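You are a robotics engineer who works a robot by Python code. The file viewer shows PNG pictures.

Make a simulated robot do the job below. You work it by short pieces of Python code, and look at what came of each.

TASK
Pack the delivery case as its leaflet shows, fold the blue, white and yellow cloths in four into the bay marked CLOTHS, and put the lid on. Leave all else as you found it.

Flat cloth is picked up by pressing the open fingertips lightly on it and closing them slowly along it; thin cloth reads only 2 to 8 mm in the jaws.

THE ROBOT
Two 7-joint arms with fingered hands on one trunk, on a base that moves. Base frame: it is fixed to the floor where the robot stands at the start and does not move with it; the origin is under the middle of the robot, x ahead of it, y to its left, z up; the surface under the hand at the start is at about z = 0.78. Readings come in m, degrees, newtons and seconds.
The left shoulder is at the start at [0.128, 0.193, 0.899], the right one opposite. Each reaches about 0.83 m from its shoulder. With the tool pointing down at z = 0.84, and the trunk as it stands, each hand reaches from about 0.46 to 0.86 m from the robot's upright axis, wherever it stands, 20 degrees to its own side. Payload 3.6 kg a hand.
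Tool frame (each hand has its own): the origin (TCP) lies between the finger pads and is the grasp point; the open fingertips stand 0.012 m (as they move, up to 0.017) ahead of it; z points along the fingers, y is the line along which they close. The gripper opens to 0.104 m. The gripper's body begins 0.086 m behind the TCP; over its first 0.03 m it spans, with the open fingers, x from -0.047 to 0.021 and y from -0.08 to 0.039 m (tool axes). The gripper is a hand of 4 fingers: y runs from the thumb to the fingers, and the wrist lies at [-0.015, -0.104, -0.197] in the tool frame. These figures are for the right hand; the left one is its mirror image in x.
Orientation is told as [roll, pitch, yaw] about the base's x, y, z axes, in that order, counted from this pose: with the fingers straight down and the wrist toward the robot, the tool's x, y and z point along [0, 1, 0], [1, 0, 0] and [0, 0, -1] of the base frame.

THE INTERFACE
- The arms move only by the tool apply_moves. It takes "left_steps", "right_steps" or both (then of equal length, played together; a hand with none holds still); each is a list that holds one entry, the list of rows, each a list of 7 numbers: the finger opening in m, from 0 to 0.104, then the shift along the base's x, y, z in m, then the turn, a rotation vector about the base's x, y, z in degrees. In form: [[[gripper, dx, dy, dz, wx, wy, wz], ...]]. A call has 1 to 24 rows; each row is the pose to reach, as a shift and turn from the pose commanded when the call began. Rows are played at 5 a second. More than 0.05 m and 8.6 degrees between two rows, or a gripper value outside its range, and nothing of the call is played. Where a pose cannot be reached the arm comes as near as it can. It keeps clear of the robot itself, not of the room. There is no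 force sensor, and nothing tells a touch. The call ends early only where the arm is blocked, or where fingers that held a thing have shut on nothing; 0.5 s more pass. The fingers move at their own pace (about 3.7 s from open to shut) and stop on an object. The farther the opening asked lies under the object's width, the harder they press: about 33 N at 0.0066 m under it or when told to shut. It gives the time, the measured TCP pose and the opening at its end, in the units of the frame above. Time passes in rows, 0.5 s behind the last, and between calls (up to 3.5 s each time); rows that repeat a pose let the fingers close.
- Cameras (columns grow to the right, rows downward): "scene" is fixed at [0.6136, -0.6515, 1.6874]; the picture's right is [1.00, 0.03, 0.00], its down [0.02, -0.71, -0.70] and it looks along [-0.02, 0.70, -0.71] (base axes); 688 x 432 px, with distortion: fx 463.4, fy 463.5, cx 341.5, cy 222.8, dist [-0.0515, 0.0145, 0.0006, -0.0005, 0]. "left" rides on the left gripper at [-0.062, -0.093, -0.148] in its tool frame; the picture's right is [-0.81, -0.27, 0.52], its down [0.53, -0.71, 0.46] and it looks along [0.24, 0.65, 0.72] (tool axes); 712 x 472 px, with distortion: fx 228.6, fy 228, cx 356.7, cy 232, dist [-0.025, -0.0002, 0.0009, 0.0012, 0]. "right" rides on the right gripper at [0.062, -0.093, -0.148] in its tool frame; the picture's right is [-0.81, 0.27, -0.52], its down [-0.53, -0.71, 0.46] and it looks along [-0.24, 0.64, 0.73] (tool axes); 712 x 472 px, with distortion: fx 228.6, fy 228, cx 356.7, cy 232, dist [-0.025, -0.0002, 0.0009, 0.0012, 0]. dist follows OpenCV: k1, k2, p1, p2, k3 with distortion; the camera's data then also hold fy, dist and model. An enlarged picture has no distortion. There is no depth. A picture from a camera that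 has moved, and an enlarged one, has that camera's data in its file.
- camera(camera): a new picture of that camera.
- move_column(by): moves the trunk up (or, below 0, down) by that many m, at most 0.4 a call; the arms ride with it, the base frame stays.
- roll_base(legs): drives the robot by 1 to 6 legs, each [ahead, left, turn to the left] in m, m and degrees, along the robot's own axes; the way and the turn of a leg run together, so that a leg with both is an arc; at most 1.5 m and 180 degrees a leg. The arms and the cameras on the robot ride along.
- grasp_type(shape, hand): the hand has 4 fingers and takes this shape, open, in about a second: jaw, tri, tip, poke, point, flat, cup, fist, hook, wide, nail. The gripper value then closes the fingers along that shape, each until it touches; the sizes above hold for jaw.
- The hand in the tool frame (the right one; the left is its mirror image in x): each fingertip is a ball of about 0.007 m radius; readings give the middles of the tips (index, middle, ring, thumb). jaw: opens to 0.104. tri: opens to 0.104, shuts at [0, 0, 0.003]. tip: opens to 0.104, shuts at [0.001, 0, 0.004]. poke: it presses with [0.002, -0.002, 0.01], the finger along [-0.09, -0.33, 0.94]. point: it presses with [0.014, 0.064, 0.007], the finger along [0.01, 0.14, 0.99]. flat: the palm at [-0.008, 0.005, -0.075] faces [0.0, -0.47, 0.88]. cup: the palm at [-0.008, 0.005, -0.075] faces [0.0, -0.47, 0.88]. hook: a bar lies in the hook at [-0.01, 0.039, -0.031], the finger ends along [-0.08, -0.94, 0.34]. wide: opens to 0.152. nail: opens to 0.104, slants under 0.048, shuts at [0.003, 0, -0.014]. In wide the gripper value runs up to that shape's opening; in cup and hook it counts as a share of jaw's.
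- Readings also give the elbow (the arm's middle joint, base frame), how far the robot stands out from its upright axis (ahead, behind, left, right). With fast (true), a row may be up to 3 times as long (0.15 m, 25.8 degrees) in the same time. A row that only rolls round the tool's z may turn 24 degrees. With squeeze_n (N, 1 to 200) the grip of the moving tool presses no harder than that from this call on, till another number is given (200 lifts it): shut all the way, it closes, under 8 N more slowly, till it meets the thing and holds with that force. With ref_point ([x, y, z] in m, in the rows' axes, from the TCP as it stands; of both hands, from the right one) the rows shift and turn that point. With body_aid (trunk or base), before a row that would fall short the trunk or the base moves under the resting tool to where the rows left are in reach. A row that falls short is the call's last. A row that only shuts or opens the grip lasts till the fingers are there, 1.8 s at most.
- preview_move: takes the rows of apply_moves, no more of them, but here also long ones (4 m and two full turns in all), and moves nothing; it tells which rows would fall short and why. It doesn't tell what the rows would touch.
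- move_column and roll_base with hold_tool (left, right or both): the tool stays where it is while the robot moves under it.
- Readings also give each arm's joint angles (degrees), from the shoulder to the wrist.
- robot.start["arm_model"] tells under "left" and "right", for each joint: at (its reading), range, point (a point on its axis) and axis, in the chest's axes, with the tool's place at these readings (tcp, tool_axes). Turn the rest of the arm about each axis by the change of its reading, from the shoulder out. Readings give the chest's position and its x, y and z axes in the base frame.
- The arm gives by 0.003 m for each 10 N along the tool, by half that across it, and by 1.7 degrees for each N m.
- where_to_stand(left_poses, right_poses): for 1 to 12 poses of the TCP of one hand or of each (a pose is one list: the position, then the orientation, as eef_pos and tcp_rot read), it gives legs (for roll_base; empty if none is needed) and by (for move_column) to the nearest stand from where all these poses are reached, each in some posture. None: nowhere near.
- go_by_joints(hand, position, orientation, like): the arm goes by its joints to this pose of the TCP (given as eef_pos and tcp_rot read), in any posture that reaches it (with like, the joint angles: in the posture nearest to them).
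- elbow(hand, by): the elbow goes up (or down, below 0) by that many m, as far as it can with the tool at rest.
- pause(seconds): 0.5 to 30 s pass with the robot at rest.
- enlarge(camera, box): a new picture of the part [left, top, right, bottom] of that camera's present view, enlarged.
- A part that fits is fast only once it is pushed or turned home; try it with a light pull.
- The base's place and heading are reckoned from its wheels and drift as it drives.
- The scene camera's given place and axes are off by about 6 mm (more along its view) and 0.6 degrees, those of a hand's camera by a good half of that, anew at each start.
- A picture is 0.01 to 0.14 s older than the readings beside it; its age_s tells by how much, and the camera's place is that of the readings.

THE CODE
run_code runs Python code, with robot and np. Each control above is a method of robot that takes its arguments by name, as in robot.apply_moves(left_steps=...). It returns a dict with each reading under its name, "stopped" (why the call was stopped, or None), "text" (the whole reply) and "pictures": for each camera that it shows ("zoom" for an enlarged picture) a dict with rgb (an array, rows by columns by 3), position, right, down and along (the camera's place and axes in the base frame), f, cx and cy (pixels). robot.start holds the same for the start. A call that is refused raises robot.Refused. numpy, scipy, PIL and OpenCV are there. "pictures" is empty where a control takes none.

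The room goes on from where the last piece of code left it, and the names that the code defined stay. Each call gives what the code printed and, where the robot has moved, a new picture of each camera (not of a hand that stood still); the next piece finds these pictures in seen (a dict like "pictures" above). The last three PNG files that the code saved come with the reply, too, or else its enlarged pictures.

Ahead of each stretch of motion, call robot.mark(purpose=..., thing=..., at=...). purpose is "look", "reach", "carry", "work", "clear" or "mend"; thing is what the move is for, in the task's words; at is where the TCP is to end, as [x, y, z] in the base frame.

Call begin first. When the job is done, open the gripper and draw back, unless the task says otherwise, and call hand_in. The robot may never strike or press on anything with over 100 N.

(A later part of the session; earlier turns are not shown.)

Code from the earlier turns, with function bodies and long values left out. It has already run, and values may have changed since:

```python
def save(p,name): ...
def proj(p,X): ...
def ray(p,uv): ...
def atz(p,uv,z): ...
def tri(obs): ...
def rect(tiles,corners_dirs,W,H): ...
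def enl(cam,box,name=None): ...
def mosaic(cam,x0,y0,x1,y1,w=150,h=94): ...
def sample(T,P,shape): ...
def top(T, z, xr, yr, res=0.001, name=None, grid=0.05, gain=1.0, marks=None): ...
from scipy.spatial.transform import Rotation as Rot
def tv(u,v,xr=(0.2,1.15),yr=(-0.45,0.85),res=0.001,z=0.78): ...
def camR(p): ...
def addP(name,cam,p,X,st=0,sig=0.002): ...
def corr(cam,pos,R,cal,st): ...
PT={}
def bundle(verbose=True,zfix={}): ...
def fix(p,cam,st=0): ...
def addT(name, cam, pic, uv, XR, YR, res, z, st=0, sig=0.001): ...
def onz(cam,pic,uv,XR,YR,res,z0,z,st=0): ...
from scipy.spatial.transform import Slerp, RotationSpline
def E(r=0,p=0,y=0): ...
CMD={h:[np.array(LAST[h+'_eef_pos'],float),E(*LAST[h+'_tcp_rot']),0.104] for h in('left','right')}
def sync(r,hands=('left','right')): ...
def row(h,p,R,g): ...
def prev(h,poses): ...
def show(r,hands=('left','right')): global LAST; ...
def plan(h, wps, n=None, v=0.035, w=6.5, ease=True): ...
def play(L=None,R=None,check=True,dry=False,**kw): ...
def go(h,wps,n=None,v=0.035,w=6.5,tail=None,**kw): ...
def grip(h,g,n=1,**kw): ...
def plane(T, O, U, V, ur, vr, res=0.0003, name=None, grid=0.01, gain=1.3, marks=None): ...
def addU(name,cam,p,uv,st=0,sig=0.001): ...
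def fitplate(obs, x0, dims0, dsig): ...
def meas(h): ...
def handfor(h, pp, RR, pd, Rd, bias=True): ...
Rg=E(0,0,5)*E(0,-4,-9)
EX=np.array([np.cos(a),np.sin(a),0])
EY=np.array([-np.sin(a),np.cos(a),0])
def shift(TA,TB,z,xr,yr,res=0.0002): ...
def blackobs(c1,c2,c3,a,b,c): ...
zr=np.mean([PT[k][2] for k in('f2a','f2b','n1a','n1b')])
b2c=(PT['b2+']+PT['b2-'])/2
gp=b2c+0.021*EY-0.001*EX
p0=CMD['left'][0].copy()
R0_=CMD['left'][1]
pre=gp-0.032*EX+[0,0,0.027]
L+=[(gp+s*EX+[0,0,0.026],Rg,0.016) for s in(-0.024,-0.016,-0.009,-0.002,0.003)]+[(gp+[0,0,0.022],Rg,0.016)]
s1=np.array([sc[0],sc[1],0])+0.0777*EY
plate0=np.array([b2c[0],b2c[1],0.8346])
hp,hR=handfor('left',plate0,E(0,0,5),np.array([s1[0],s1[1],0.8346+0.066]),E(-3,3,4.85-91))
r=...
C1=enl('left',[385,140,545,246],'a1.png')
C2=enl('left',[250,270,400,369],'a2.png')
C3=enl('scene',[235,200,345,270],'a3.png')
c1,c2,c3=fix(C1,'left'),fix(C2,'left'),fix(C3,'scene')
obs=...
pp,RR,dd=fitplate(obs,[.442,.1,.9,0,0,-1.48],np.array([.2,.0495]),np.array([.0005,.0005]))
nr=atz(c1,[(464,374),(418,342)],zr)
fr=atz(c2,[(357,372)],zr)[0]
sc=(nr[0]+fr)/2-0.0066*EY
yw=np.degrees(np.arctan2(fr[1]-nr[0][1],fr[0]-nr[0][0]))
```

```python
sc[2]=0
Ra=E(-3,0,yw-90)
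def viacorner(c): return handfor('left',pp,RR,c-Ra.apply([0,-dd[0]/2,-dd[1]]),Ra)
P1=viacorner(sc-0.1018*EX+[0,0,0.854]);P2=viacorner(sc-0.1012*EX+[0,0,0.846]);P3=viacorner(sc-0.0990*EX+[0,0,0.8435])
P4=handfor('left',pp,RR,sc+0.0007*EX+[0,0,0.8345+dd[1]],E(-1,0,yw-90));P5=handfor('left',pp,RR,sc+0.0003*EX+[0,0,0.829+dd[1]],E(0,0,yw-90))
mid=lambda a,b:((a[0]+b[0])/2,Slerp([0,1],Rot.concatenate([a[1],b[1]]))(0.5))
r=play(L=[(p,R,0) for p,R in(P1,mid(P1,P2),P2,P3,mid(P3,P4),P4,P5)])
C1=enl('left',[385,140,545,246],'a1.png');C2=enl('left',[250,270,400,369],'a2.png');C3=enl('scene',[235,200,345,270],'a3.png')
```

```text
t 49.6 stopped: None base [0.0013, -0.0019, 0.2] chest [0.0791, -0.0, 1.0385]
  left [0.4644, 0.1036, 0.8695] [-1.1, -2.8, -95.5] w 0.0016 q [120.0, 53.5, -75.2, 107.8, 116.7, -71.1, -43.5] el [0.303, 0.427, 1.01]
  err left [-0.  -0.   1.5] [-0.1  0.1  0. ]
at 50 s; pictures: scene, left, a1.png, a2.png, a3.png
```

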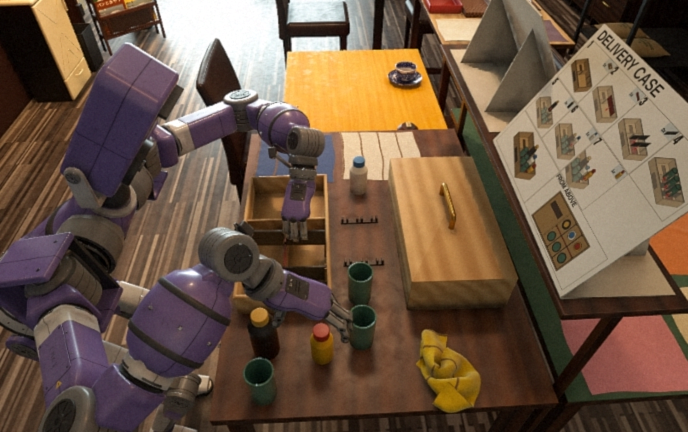

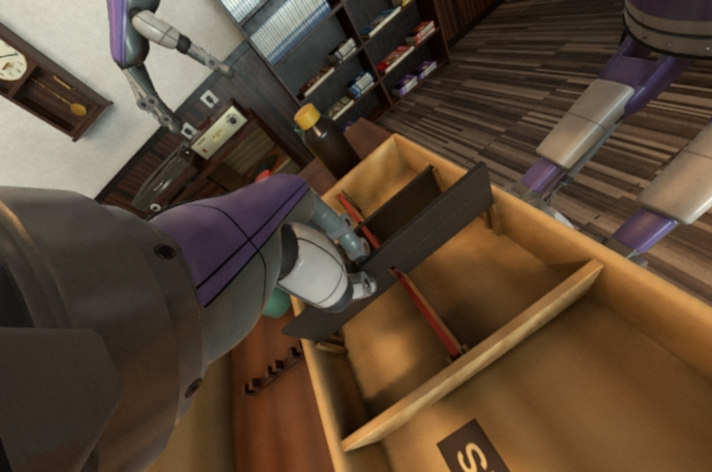

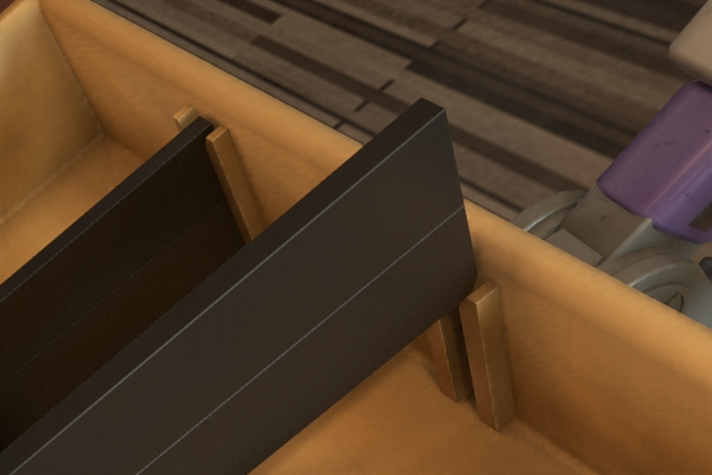

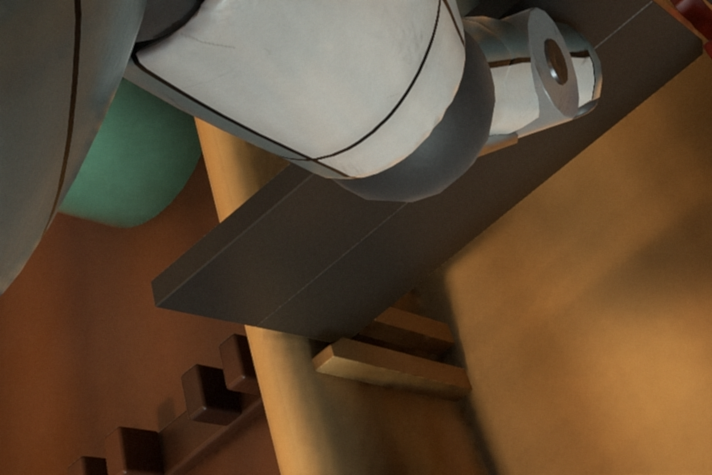

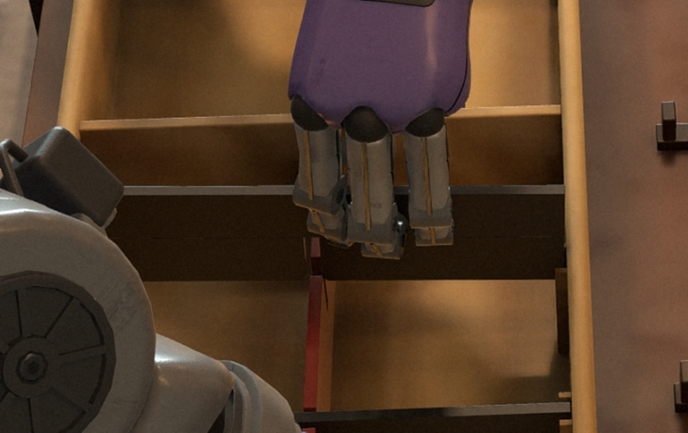

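```python
c1,c2,c3=fix(C1,'left'),fix(C2,'left'),fix(C3,'scene')
obs=blackobs(c1,c2,c3,[(444,108),(421,97),(464,206),(471,293)],[(157,306),(152,282),(259,327),None],[(564,193),(564,184),None,None])
pp,RR,dd=fitplate(obs,[.442,.1,.9,0,0,-1.48],np.array([.2,.0495]),np.array([.0005,.0005]))
for s in(1,-1): print('bottom corner',(pp+RR.apply([0,s*dd[0]/2,-dd[1]])).round(4))
nr=atz(c1,[(483,292)],zr)[0];fr=atz(c2,[(323,359)],zr)[0];print(nr,fr)
sc=(nr+fr)/2-0.0066*EY;yw=np.degrees(np.arctan2(fr[1]-nr[1],fr[0]-nr[0]));print(sc,yw)
hp,hR=handfor('left',pp,RR,np.array([sc[0],sc[1],pp[2]]),E(0,0,yw-90));print(hp-CMD['left'][0],(hR*CMD['left'][1].inv()).as_rotvec(degrees=True))
```

```text
pos [0.4424 0.103  0.8792] rot [ -1.83  -0.46 -85.58] dims [0.1999 0.0496] res [0.2 0.1 0.  0.1 0.2 0.1 0.3 0.2 0.2]
bottom corner [0.5405 0.1101 0.8264]
bottom corner [0.3412 0.0948 0.8328]
[0.34267353 0.10035675 0.83530558] [0.53954337 0.1170711  0.83530558]
[0.44166646 0.10213756 0.83530558] 4.852802159083051
[-0.00041904 -0.00052913  0.00069963] [ 0.61118694 -1.78560343  0.44258359]
at 50 s; pictures: none, as the robot has not moved
```

```python
D=pp[2]-0.8355
robot.mark(purpose='carry',thing='second black divider',at=(hp-[0,0,D]).tolist())
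r=play(L=[(hp-[0,0,D*s],hR,0) for s in(0.05,0.13,0.25,0.4,0.55,0.7,0.83,0.93,1.0)])
C1=enl('left',[385,140,545,246],'a1.png');C2=enl('left',[250,270,400,369],'a2.png')
GC=np.array([sc[0],sc[1],0])-0.0389*EY
cell=lambda i,j:GC+i*0.0513*EX+j*0.0787*EY
print(GC,[cell(i,j).round(4) for i in(-1,1) for j in(1,0,-1)])
for yw_ in(-30,-50,-70):
    print(yw_,prev('left',[([.47,.1,.92],(0,0,-90)),([.627,-.01,.92],(0,0,yw_)),([.627,-.01,.856],(0,0,yw_)),([.627,-.01,.94],(0,0,yw_)),([.387,.137,.94],(0,0,yw_)),([.387,.137,.865],(0,0,yw_))]).split('\n')[0])
for yw_ in(0,20,40,60):
    print(yw_,prev('right',[([.436,-.256,.93],(0,0,yw_)),([.436,-.256,.856],(0,0,yw_)),([.436,-.256,.95],(0,0,yw_)),([.394,.059,.95],(0,0,yw_)),([.394,.059,.865],(0,0,yw_))]).split('\n')[0])
```

```text
t 51.8 stopped: None base [0.0012, -0.0019, 0.2] chest [0.079, -0.0, 1.0385]
  left [0.4635, 0.1036, 0.8267] [0.8, -1.8, -95.0] w 0.002 q [115.2, 54.6, -76.7, 110.4, 110.8, -66.3, -44.6] el [0.297, 0.43, 0.993]
  err left [-0.5  0.5  1.6] [ 0.1 -0.1  0.2]
[0.44495536 0.06337684 0.        ] [array([0.3872, 0.1375, 0.    ]), array([0.3938, 0.059 , 0.    ]), array([ 0.4005, -0.0194,  0.    ]), array([0.4894, 0.1461, 0.    ]), array([0.4961, 0.0677, 0.    ]), array([ 0.5027, -0.0107,  0.    ])]
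-30 left hand would fall short: row 5, 6 (row 5: joint 4 at its end (1 is at the shoulder); short by 0.007 m and 0.0 degrees; the last pose is in reach with the trunk moved by -0.15 m; with body_aid the robot looks for a place from which the rows are in reach)
-50 every row is in reach
-70 every row is in reach
0 every row is in reach
20 every row is in reach
40 right hand would fall short: row 1, 2, 3 (row 1: joint 7 at its end (1 is at the shoulder); short by 0.008 m and 3.0 degrees; another posture of the arm reaches the last pose; with body_aid the robot looks for a place from which the rows are in reach)
60 right hand would fall short: row 1, 2, 3, 4 (row 1: joint 7 at its end (1 is at the shoulder); short by 0.048 m and 23.0 degrees; another posture of the arm reaches the last pose; with body_aid the robot looks for a place from which the rows are in reach)
at 52 s; pictures: scene, left, a1.png, a2.png
```

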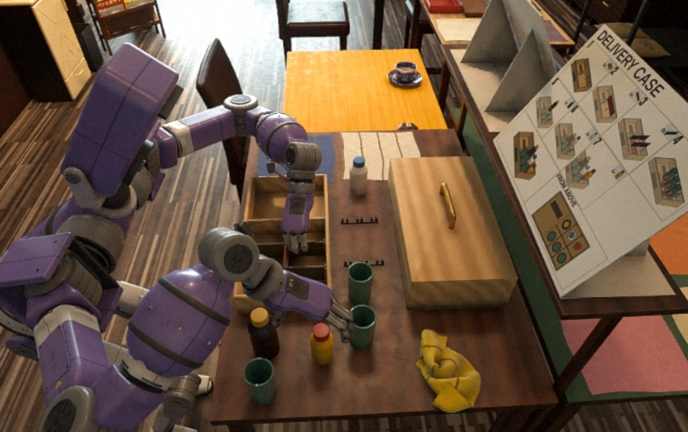

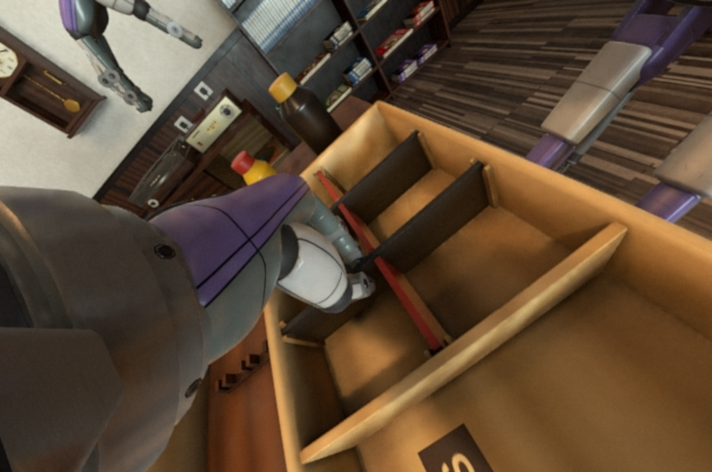

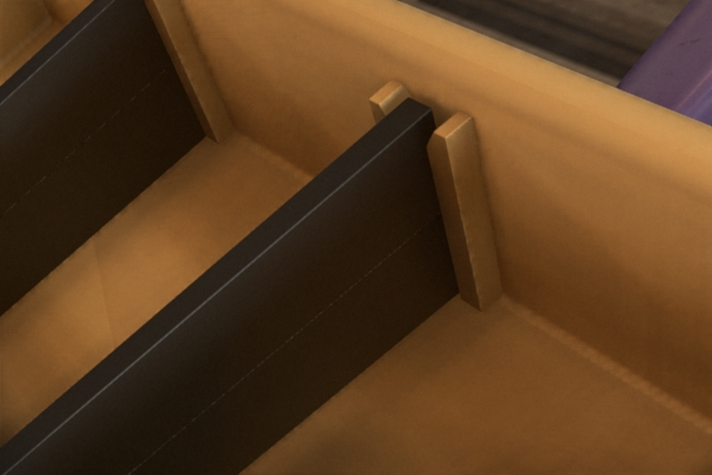

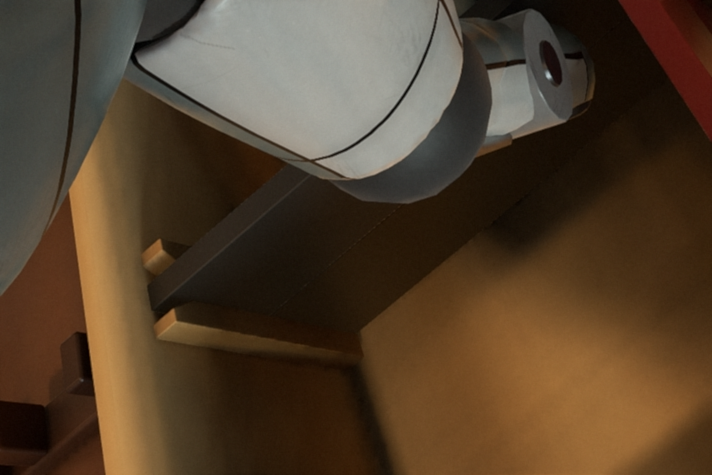

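```python
p0=CMD['left'][0].copy();R0_=CMD['left'][1]
robot.mark(purpose='clear',thing='second black divider',at=(p0+[0,0,0.05]).tolist())
r=play(L=[(p0,R0_,0.02)]*2,check=False)
cup1,cup2,cup3=[np.array([PT[k][0],PT[k][1],0]) for k in('cup1','cup2','cup3')]
robot.mark(purpose='reach',thing='cup',at=(cup1+[0,0,0.855]).tolist())
L=plan('left',[(p0+[0.0,0,0.04],None,0.03),((p0+cup1)/2*[1,1,0]+[0,0,0.915],(0,0,-75),0.104),(cup1+[0,0,0.905],(0,0,-55),0.104)],v=0.03,w=7)
Rr=plan('right',[(cup3+[0,0,0.93],(0,0,10),0.104)],n=len(L))
r=play(L=L,R=Rr)
try:
    r=robot.grasp_type(shape='tri',hand='both')
except Exception as e:
    print(e); r=robot.grasp_type(shape='tri',hand='left'); r=robot.grasp_type(shape='tri',hand='right')
show(r);print(r['left_fingertips'],r['right_fingertips'])
```

```text
t 53.2 stopped: None base [0.0012, -0.0019, 0.2] chest [0.0791, -0.0, 1.0384]
  left [0.4638, 0.1033, 0.8266] [0.8, -1.8, -95.0] w 0.0203 q [115.2, 54.5, -76.7, 110.3, 110.8, -66.3, -44.5] el [0.297, 0.43, 0.993]
  err left [-0.2  0.2  1.5] [ 0.1 -0.1  0.2]
t 56.1 stopped: None base [0.0012, -0.0019, 0.2] chest [0.079, -0.0001, 1.0385]
  left [0.627, -0.0094, 0.9061] [0.3, 0.0, -54.9] w 0.1037 q [131.7, 24.9, -83.7, 78.6, 93.1, -62.2, -0.8] el [0.389, 0.298, 1.056]
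  right [0.4353, -0.256, 0.9309] [0.1, -0.1, 10.2] w 0.1037 q [131.7, 83.7, -71.4, 136.4, -97.7, 78.7, -135.9] el [0.156, -0.5, 1.041]
  err left [-0.2  0.2  1.1] [ 0.2 -0.2  0.1]
  err right [-0.6  0.2  0.9] [ 0.1 -0.1  0.2]
no such shape or hand
t 57.9 stopped: None base [0.0012, -0.0019, 0.2] chest [0.0787, 0.0, 1.0401]
  left [0.627, -0.009, 0.9063] [0.3, 0.0, -54.9] w 0.103 q [131.5, 24.9, -83.8, 78.6, 93.1, -62.1, -0.9] el [0.389, 0.298, 1.057]
  right [0.4355, -0.256, 0.9315] [0.1, -0.1, 10.2] w 0.1022 q [131.5, 83.7, -71.5, 136.4, -97.9, 78.6, -135.9] el [0.155, -0.5, 1.043]
[[-0.0089, 0.0567, 0.0033], [0.0093, 0.0588, 0.0039], [0.0246, -0.0071, -0.0548], [0.0001, -0.0601, 0.0008]] [[0.0077, 0.0581, 0.0025], [-0.009, 0.0589, 0.0037], [-0.0249, -0.0071, -0.0525], [-0.0001, -0.0602, 0.0017]]
at 58 s; pictures: scene, right, left
```

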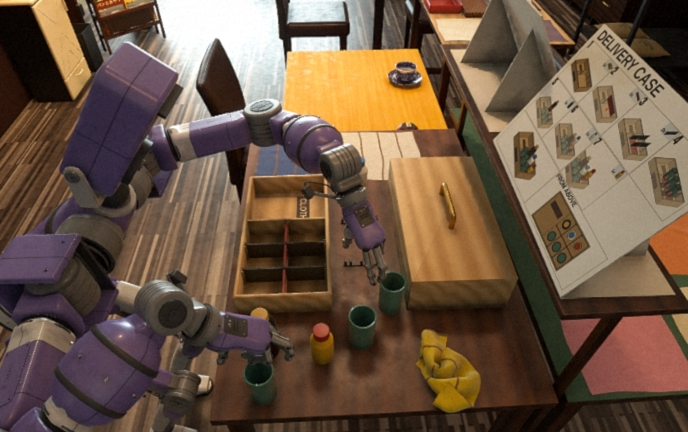

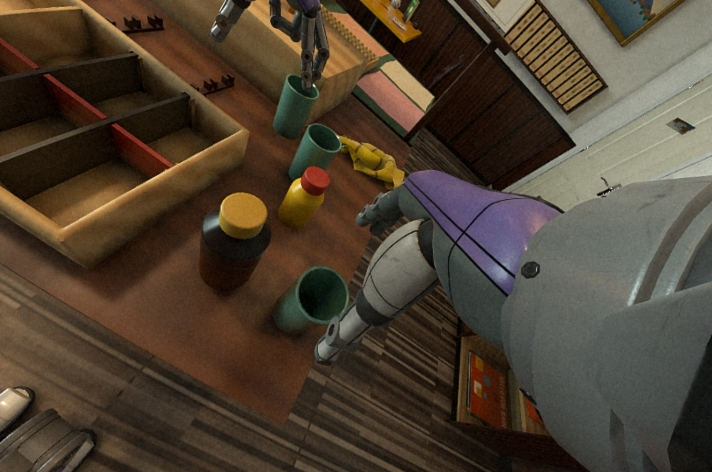

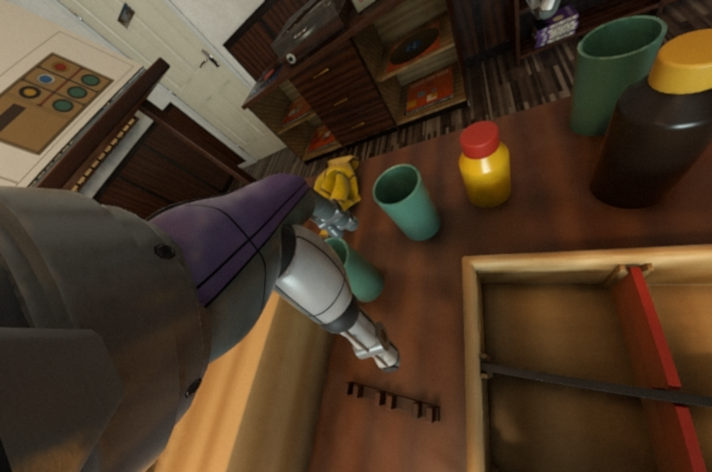

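```python
for p,R_,g in L: print(p.round(3),R_.as_euler('xyz',degrees=True).round(0),g)
MS3=mosaic('scene',225,140,530,425)
MR3=mosaic('right',0,0,420,400,w=200,h=132)
ML3=mosaic('left',280,0,712,472,w=200,h=132)
XR2=(0.3,0.85);YR2=(-0.35,0.2)
top(fix(MS3,'scene'),0.8705,XR2,YR2,res=0.0005,name='t1.png',gain=1.3)
top(fix(MR3,'right'),0.8705,XR2,YR2,res=0.0005,name='t2.png',gain=1.3)
top(fix(ML3,'left'),0.8705,XR2,YR2,res=0.0005,name='t3.png',gain=1.3);
```

```text
[0.464 0.103 0.838] [  1.  -2. -95.] 0.03
[0.464 0.103 0.855] [  1.  -2. -95.] 0.03
[0.465 0.103 0.87 ] [  1.  -2. -95.] 0.104
[0.475 0.095 0.885] [  1.  -2. -92.] 0.104
[0.496 0.081 0.9  ] [  0.  -1. -87.] 0.104
[0.522 0.063 0.911] [  0.  -0. -81.] 0.104
[0.545 0.047 0.915] [  0.  -0. -75.] 0.104
[0.566 0.033 0.915] [ -0.   0. -70.] 0.104
[0.585 0.02  0.914] [ -0.   0. -65.] 0.104
[0.602 0.008 0.911] [ -0.   0. -61.] 0.104
[ 0.617 -0.002  0.908] [ -0.   0. -58.] 0.104
[ 0.627 -0.01   0.905] [  0.   0. -55.] 0.104
at 58 s; pictures: t1.png, t2.png, t3.png
```

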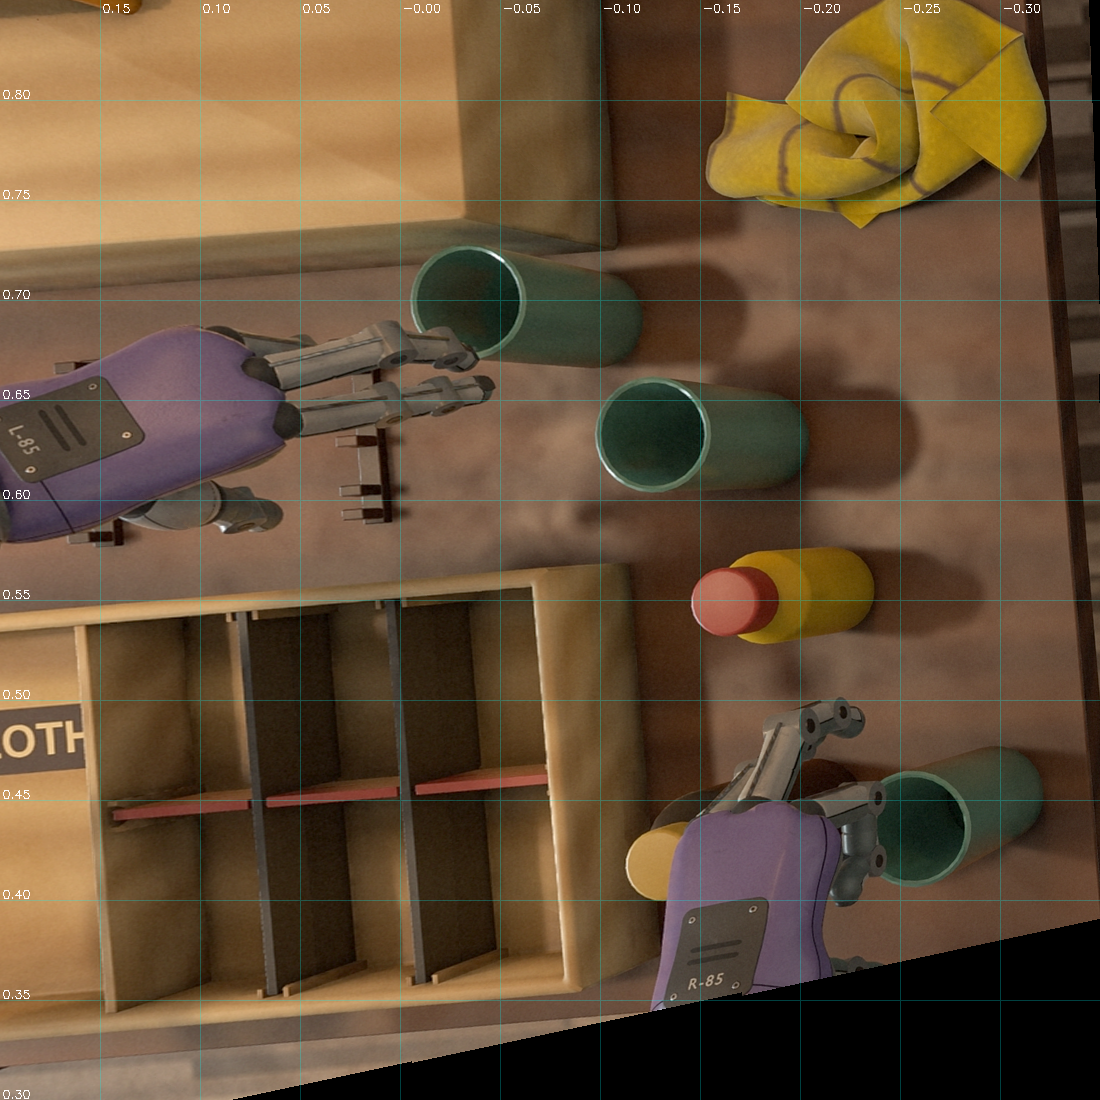

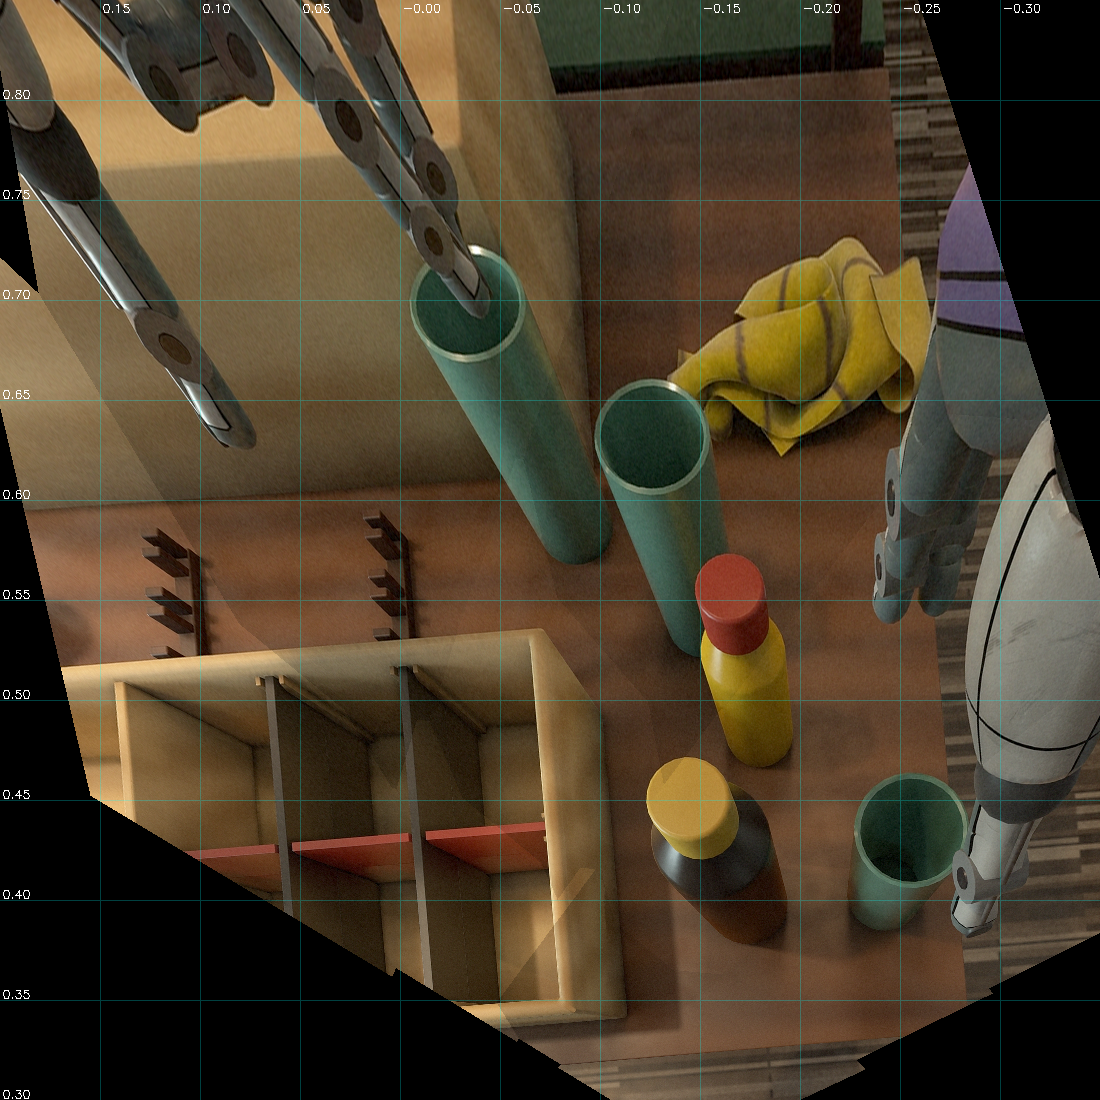

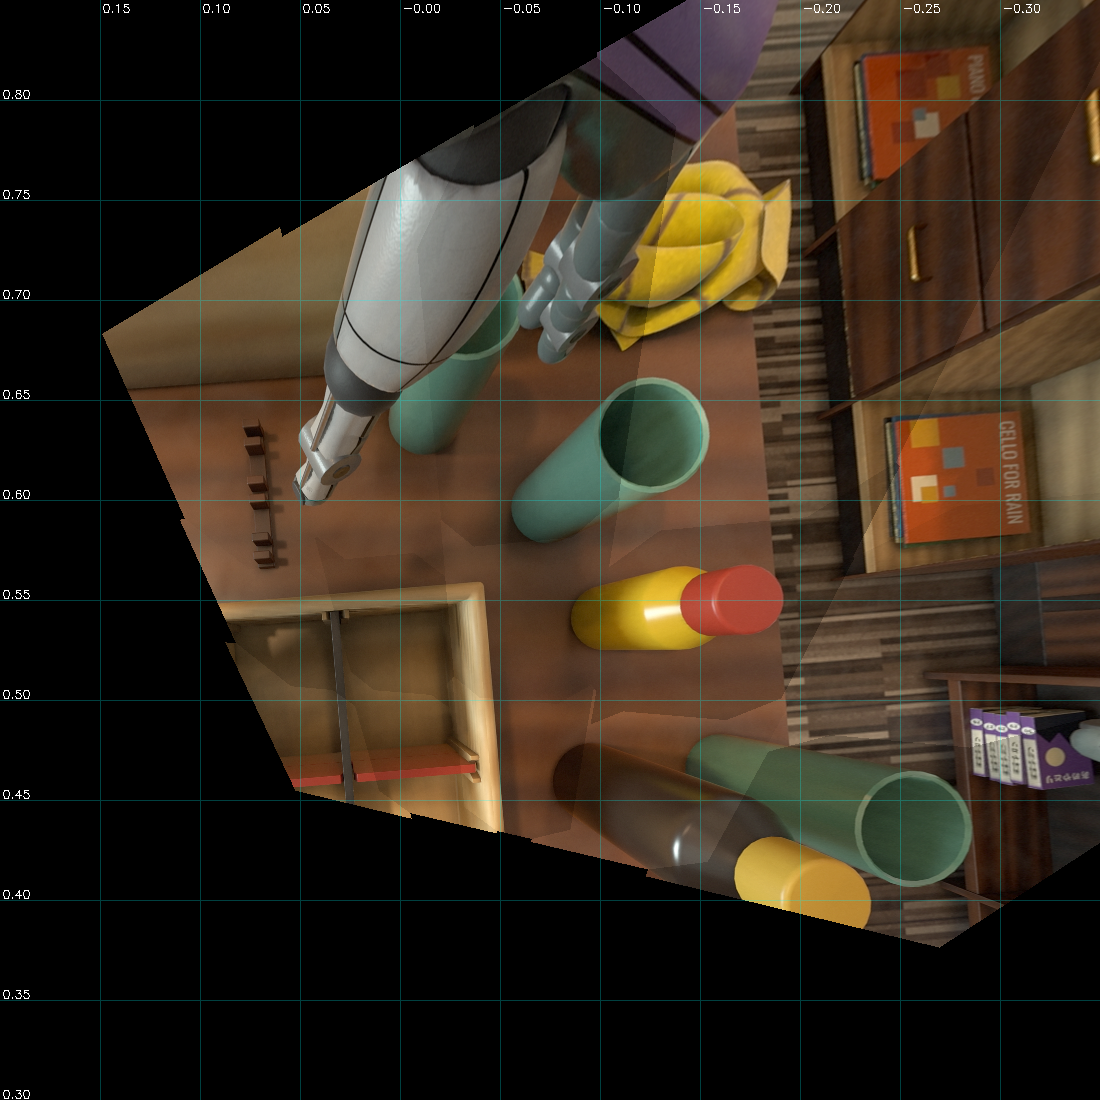

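```python
cup1=np.array([0.6985,-0.0340,0])
robot.mark(purpose='reach',thing='cup',at=(cup1+[0,0,0.855]).tolist())
CMD['left'][2]=0.103
r=go('left',[(cup1+[-0.012,0.003,0.902],(0,0,-80),0.078),(cup1+[0,0,0.885],(0,0,-85),0.078),(cup1+[0,0,0.854],(0,0,-85),0.078)],v=0.025,w=6)
enl('scene',[340,240,450,330],'a1.png');
```

```text
PREVIEW 9 left hand would fall short: row 6, 7, 8, 9 (row 6: the arm is stretched; short by 0.009 m and 3.0 degrees; no clear posture reaches the last pose from here; it does with the base 0.1 m ahead and 0.0 to the left; it does with the tool turned by [3.0, -30.0, 0.0] degrees about the base axes; with body_aid the robot looks for a place from which the rows are in reach)
left fingertips at the last pose, as now bent (base frame): [[0.694, -0.091, 0.852], [0.712, -0.092, 0.851], [0.722, -0.025, 0.91], [0.693, 0.026, 0.854]]
Traceback (most recent call last):
  File "code43", line 5, in <module>
    r=go('left',[(cup1+[-0.012,0.003,0.902],(0,0,-80),0.078),(cup1+[0,0,0.885],(0,0,-85),0.078),(cup1+[0,0,0.854],(0,0,-85),0.078)],v=0.025,w=6)
  File "code11", line 45, in go
    return play(**{h[0].upper():x},**kw)
  File "code11", line 32, in play
    raise RuntimeError('short')
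RuntimeError: short
at 58 s; pictures: scene
```

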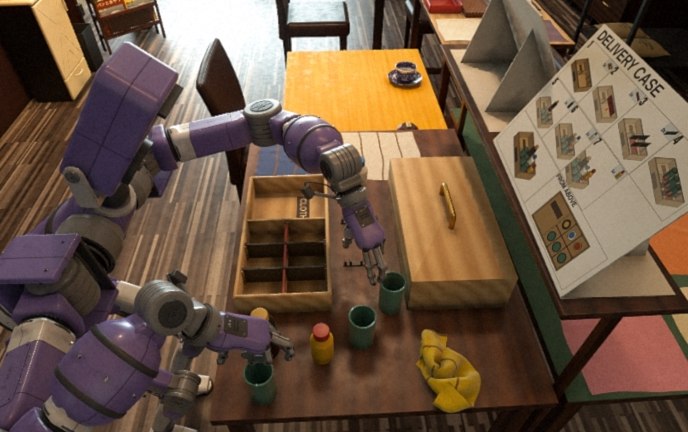

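```python
def prevR(h,poses): return robot.preview_move(**{h+'_steps':[[row(h,p,R,0.05) for p,R in poses]]})['text'].split('\n')[0]
for pt in(-10,-15,-20):
  for dy in(0,-25):
    Rg=E(0,pt,0)*E(0,0,-85);Rp=E(0,0,dy)*Rg
    print(pt,dy,prevR('left',[(cup1+[0,0,.9],Rg),(cup1+[0,0,.854],Rg),(cup1+[0,0,.945],Rg),(cell(-1,1)+[0,0,.945],Rp),(cell(-1,1)+[0,0,.862],Rp)]))
```

```text
-10 0 every row is in reach
-10 -25 every row is in reach
-15 0 every row is in reach
-15 -25 every row is in reach
-20 0 left hand would fall short: row 5 (row 5: joint 4 at its end (1 is at the shoulder); short by 0.021 m and 0.0 degrees; the last pose is in reach with the trunk moved by 0.05 m; with body_aid the robot looks for a place from which the rows are in reach)
-20 -25 every row is in reach
at 58 s; pictures: scene
```

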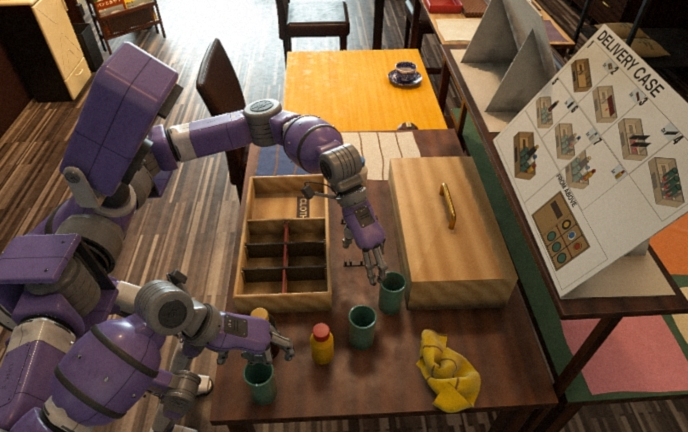

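```python
Rg=E(0,-12,0)*E(0,0,-85)
r=go('left',[(cup1+[-0.012,0.003,0.904],E(0,0,5)*Rg,0.078),(cup1+[0,0,0.885],Rg,0.078),(cup1+[0,0,0.853],Rg,0.078)],v=0.025,w=6)
enl('scene',[340,240,450,330],'a1.png');
```

```text
t 60.3 stopped: None base [0.0012, -0.0019, 0.2] chest [0.0789, 0.0, 1.0401]
  left [0.6984, -0.0337, 0.8539] [11.8, -1.0, -84.9] w 0.0784 q [123.1, 7.4, -74.6, 41.9, 101.2, -66.0, -59.3] el [0.408, 0.205, 1.018]
  err left [-0.1  0.3  0.9] [0.  0.2 0.2]
at 60 s; pictures: scene, left, a1.png
```

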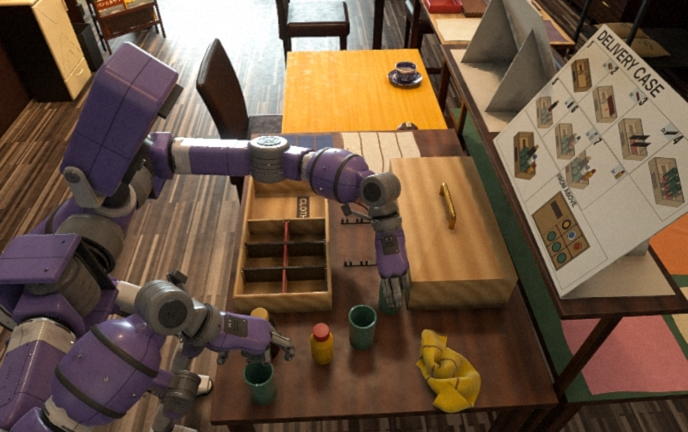

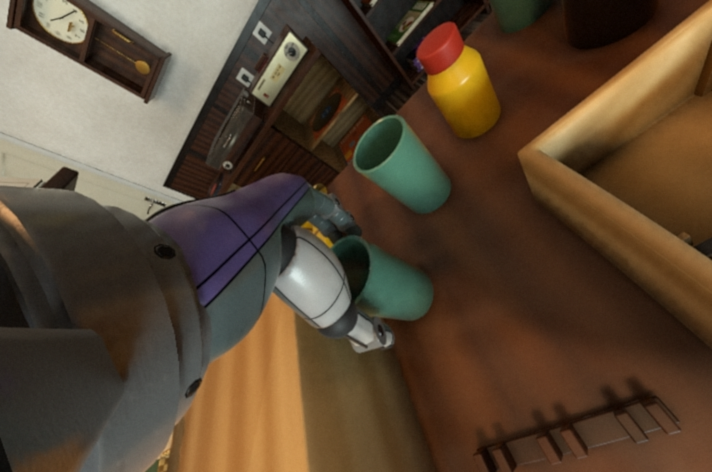

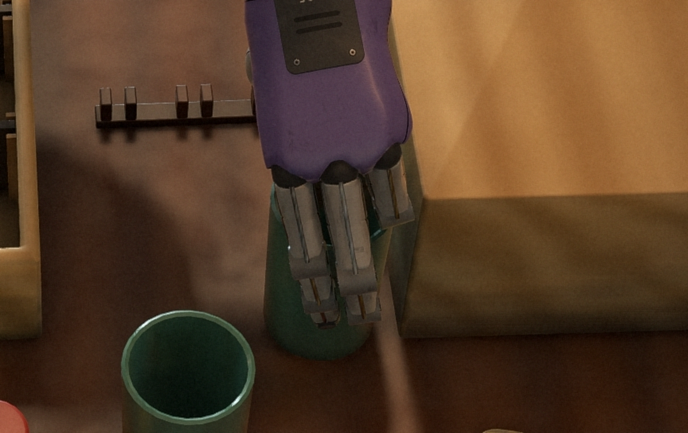

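```python
r=grip('left',0.0,1,squeeze_n=10);print(r['left_fingertips'])
Rp=E(0,0,-10)*Rg;c=cell(-1,1)
robot.mark(purpose='carry',thing='cup',at=(c+[0,0,0.861]).tolist())
r=go('left',[(cup1+[-0.006,0.002,0.90],Rg,0),(cup1+[-0.07,0.035,0.945],Rg,0),(c+[0.03,-0.015,0.945],Rp,0),(c+[0,0,0.925],Rp,0)],v=0.035)
print(r['left_fingertips'])
enl('scene',[225,180,335,270],'a1.png');
```

```text
t 62.2 stopped: None base [0.0012, -0.0019, 0.2] chest [0.0788, 0.0, 1.0401]
  left [0.6981, -0.0338, 0.8541] [11.8, -1.0, -84.9] w 0.0491 q [123.1, 7.4, -74.6, 41.9, 101.3, -66.0, -59.3] el [0.408, 0.205, 1.018]
  err left [-0.4  0.2  1.1] [0.  0.2 0.2]
[[-0.0095, 0.0317, 0.0039], [0.0086, 0.0306, 0.0033], [0.0255, -0.0072, -0.0601], [0.0004, -0.0339, 0.003]]
t 65.8 stopped: None base [0.0012, -0.0019, 0.2] chest [0.0789, 0.0001, 1.0395]
  left [0.3865, 0.1371, 0.9262] [11.8, -1.2, -95.2] w 0.0488 q [123.9, 71.2, -66.3, 132.5, 115.9, -68.1, -36.6] el [0.221, 0.479, 1.034]
  err left [-0.7 -0.4  1.2] [-0.1  0.2 -0.1]
[[-0.0095, 0.0317, 0.0039], [0.0086, 0.0306, 0.0033], [0.025, -0.0044, -0.0654], [0.0004, -0.0339, 0.003]]
at 66 s; pictures: scene, left, a1.png
```

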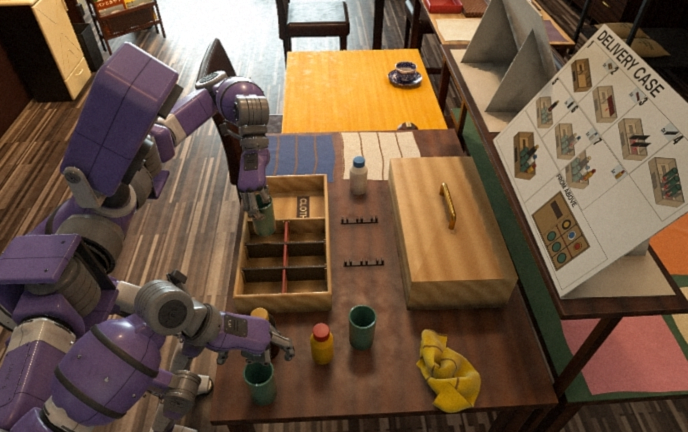

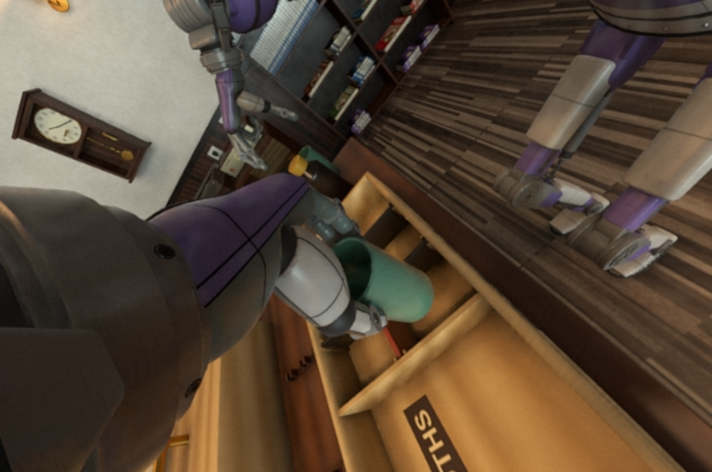

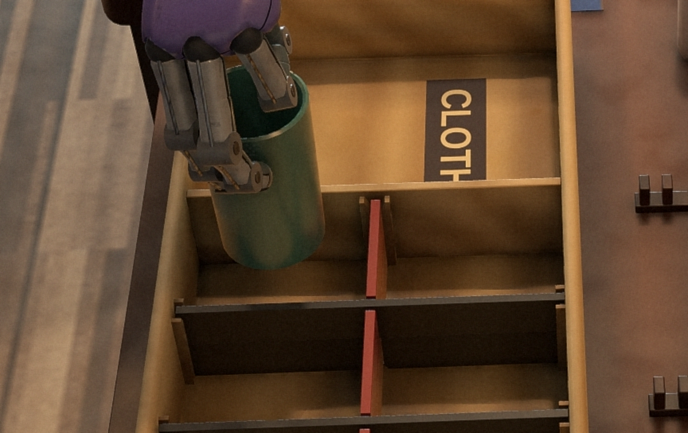

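```python
r=go('left',[(c+[0,0,0.8605],Rp,0)],v=0.018)
robot.mark(purpose='clear',thing='cup',at=(c+[0,0,0.93]).tolist())
r=grip('left',0.072,1)
wb=np.array([0.620,0.376,0])
robot.mark(purpose='reach',thing='second cup',at=(cup3+[0,0,0.853]).tolist())
L=plan('left',[(c+[0,0.002,0.91],Rp,0.072),(c+[0.06,0.08,0.96],E(0,0,-70),0.06),(wb+[-0.01,-0.005,0.945],E(0,0,-20),0.06)],v=0.035,w=7)
CMD['right'][2]=0.102
Rr=plan('right',[(cup3+[0,0,0.89],None,0.078),(cup3+[0,0,0.853],None,0.078)],n=len(L)-3)
r=play(L=L,R=Rr)
enl('scene',[320,140,400,210],'a1.png');enl('right',[250,230,400,370],'a2.png');enl('left',[270,180,470,380],'a3.png');
```

```text
t 67.5 stopped: None base [0.0012, -0.0019, 0.2] chest [0.079, -0.0001, 1.0392]
  left [0.3866, 0.1376, 0.8625] [11.8, -1.1, -95.2] w 0.0488 q [117.5, 73.8, -73.5, 135.3, 107.8, -60.0, -40.5] el [0.209, 0.484, 1.018]
  err left [-0.6  0.1  2. ] [-0.   0.2 -0.1]
t 68.9 stopped: None base [0.0012, -0.0019, 0.2] chest [0.0789, -0.0, 1.0392]
  left [0.3865, 0.1376, 0.8615] [11.7, -1.1, -95.2] w 0.0722 q [117.4, 73.8, -73.5, 135.3, 107.6, -59.9, -40.5] el [0.209, 0.484, 1.017]
  err left [-0.7  0.1  1. ] [-0.   0.3 -0.1]
t 72.8 stopped: None base [0.0012, -0.0019, 0.2] chest [0.0789, -0.0, 1.0396]
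  left [0.6098, 0.3709, 0.9462] [0.1, 0.1, -19.9] w 0.0597 q [130.6, 65.7, -74.0, 81.4, 91.2, -73.0, -4.1] el [0.248, 0.465, 1.047]
  right [0.4357, -0.2562, 0.8545] [0.1, -0.1, 10.1] w 0.078 q [120.6, 86.9, -78.2, 140.1, -112.1, 67.5, -132.3] el [0.141, -0.503, 1.029]
  err left [-0.2 -0.1  1.2] [0.1 0.1 0.1]
  err right [-0.2  0.   1.5] [ 0.1 -0.1  0.1]
at 73 s; pictures: scene, right, left, a1.png, a2.png, a3.png
```

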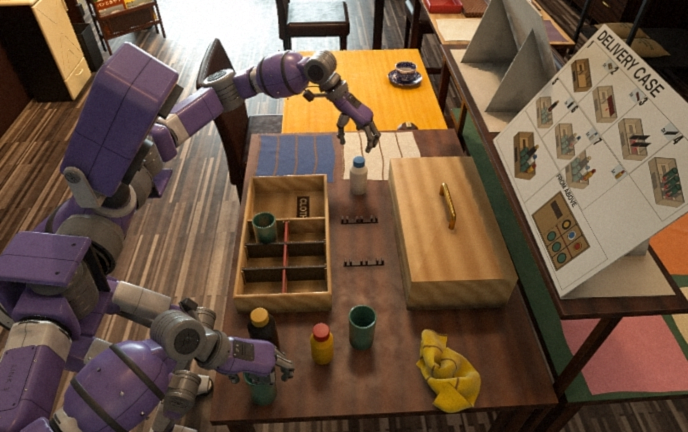

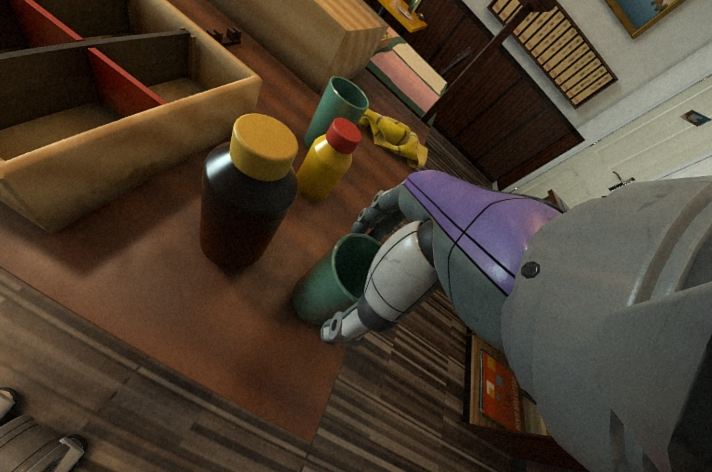

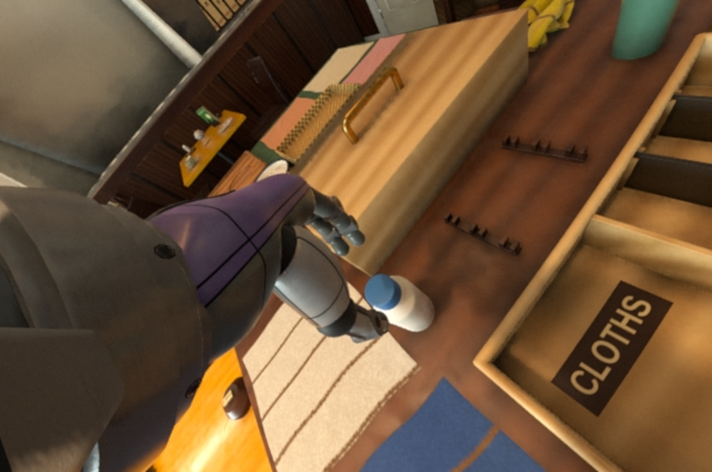

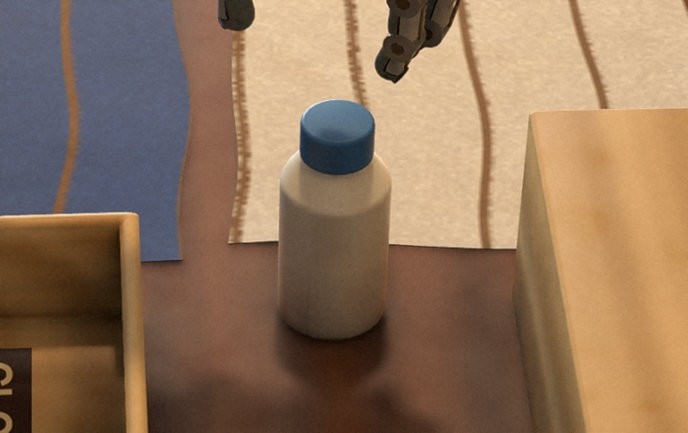

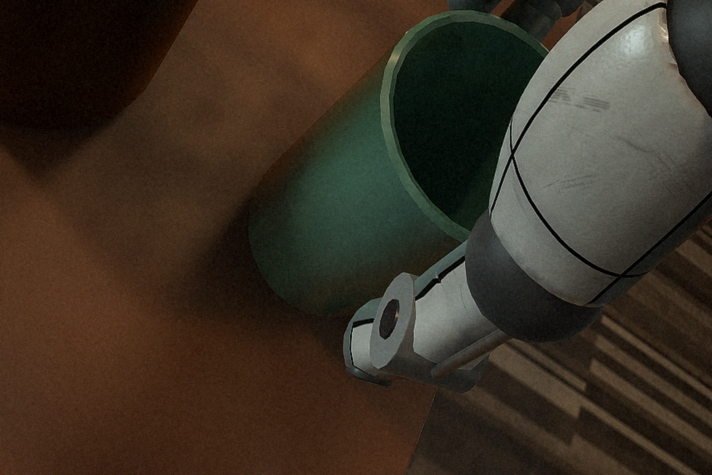

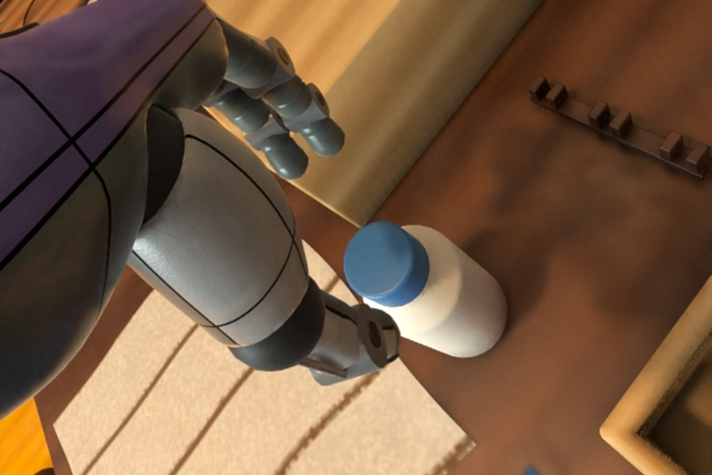

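```python
za=enl('scene',[320,140,400,210]);zb=enl('left',[270,180,470,380])
wbt,res=tri([(fix(za,'scene'),(338,119)),(fix(zb,'left'),(378,258))]);print('white cap top',wbt,res)
ML4=mosaic('left',210,180,712,472,w=200,h=132)
r=grip('right',0.0,1,squeeze_n=10);print(r['right_fingertips'])
c=cell(-1,0);Rp=E(0,0,20)
robot.mark(purpose='carry',thing='second cup',at=(c+[0,0,0.861]).tolist())
r=go('right',[(cup3+[0,0,0.93],None,0),(cup3+[-0.003,0.03,1.0],None,0),(np.array([0.415,-0.10,1.005]),(0,0,16),0),(c+[0.002,-0.02,0.965],Rp,0),(c+[0,0,0.925],Rp,0)],v=0.035)
print(r['right_fingertips'])
enl('scene',[225,190,335,280],'a1.png');
```

```text
white cap top [0.6204 0.375  0.8896] [0.0005, 0.0005]
t 74.7 stopped: None base [0.0012, -0.0019, 0.2] chest [0.0789, -0.0, 1.0396]
  right [0.4357, -0.2562, 0.8541] [0.1, -0.1, 10.1] w 0.0491 q [120.6, 86.9, -78.2, 140.1, -112.2, 67.5, -132.3] el [0.141, -0.503, 1.029]
  err right [-0.2  0.   1.1] [ 0.1 -0.1  0.1]
[[0.0084, 0.0305, 0.004], [-0.0091, 0.0306, 0.002], [-0.0253, -0.0065, -0.0606], [-0.0002, -0.0334, 0.0035]]
t 78.9 stopped: None base [0.0012, -0.0019, 0.2] chest [0.0788, 0.0, 1.0401]
  right [0.3933, 0.0595, 0.9261] [0.0, 0.0, 19.9] w 0.0488 q [142.0, 18.8, -82.1, 130.8, -107.4, 91.9, -87.5] el [0.387, -0.266, 1.113]
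  err right [-0.5  0.5  1.1] [-0.   0.  -0.1]
[[0.0091, 0.03, 0.0043], [-0.0087, 0.0305, 0.0043], [-0.0252, -0.0055, -0.0649], [-0.0002, -0.0334, 0.0035]]
at 79 s; pictures: scene, right, a1.png
```

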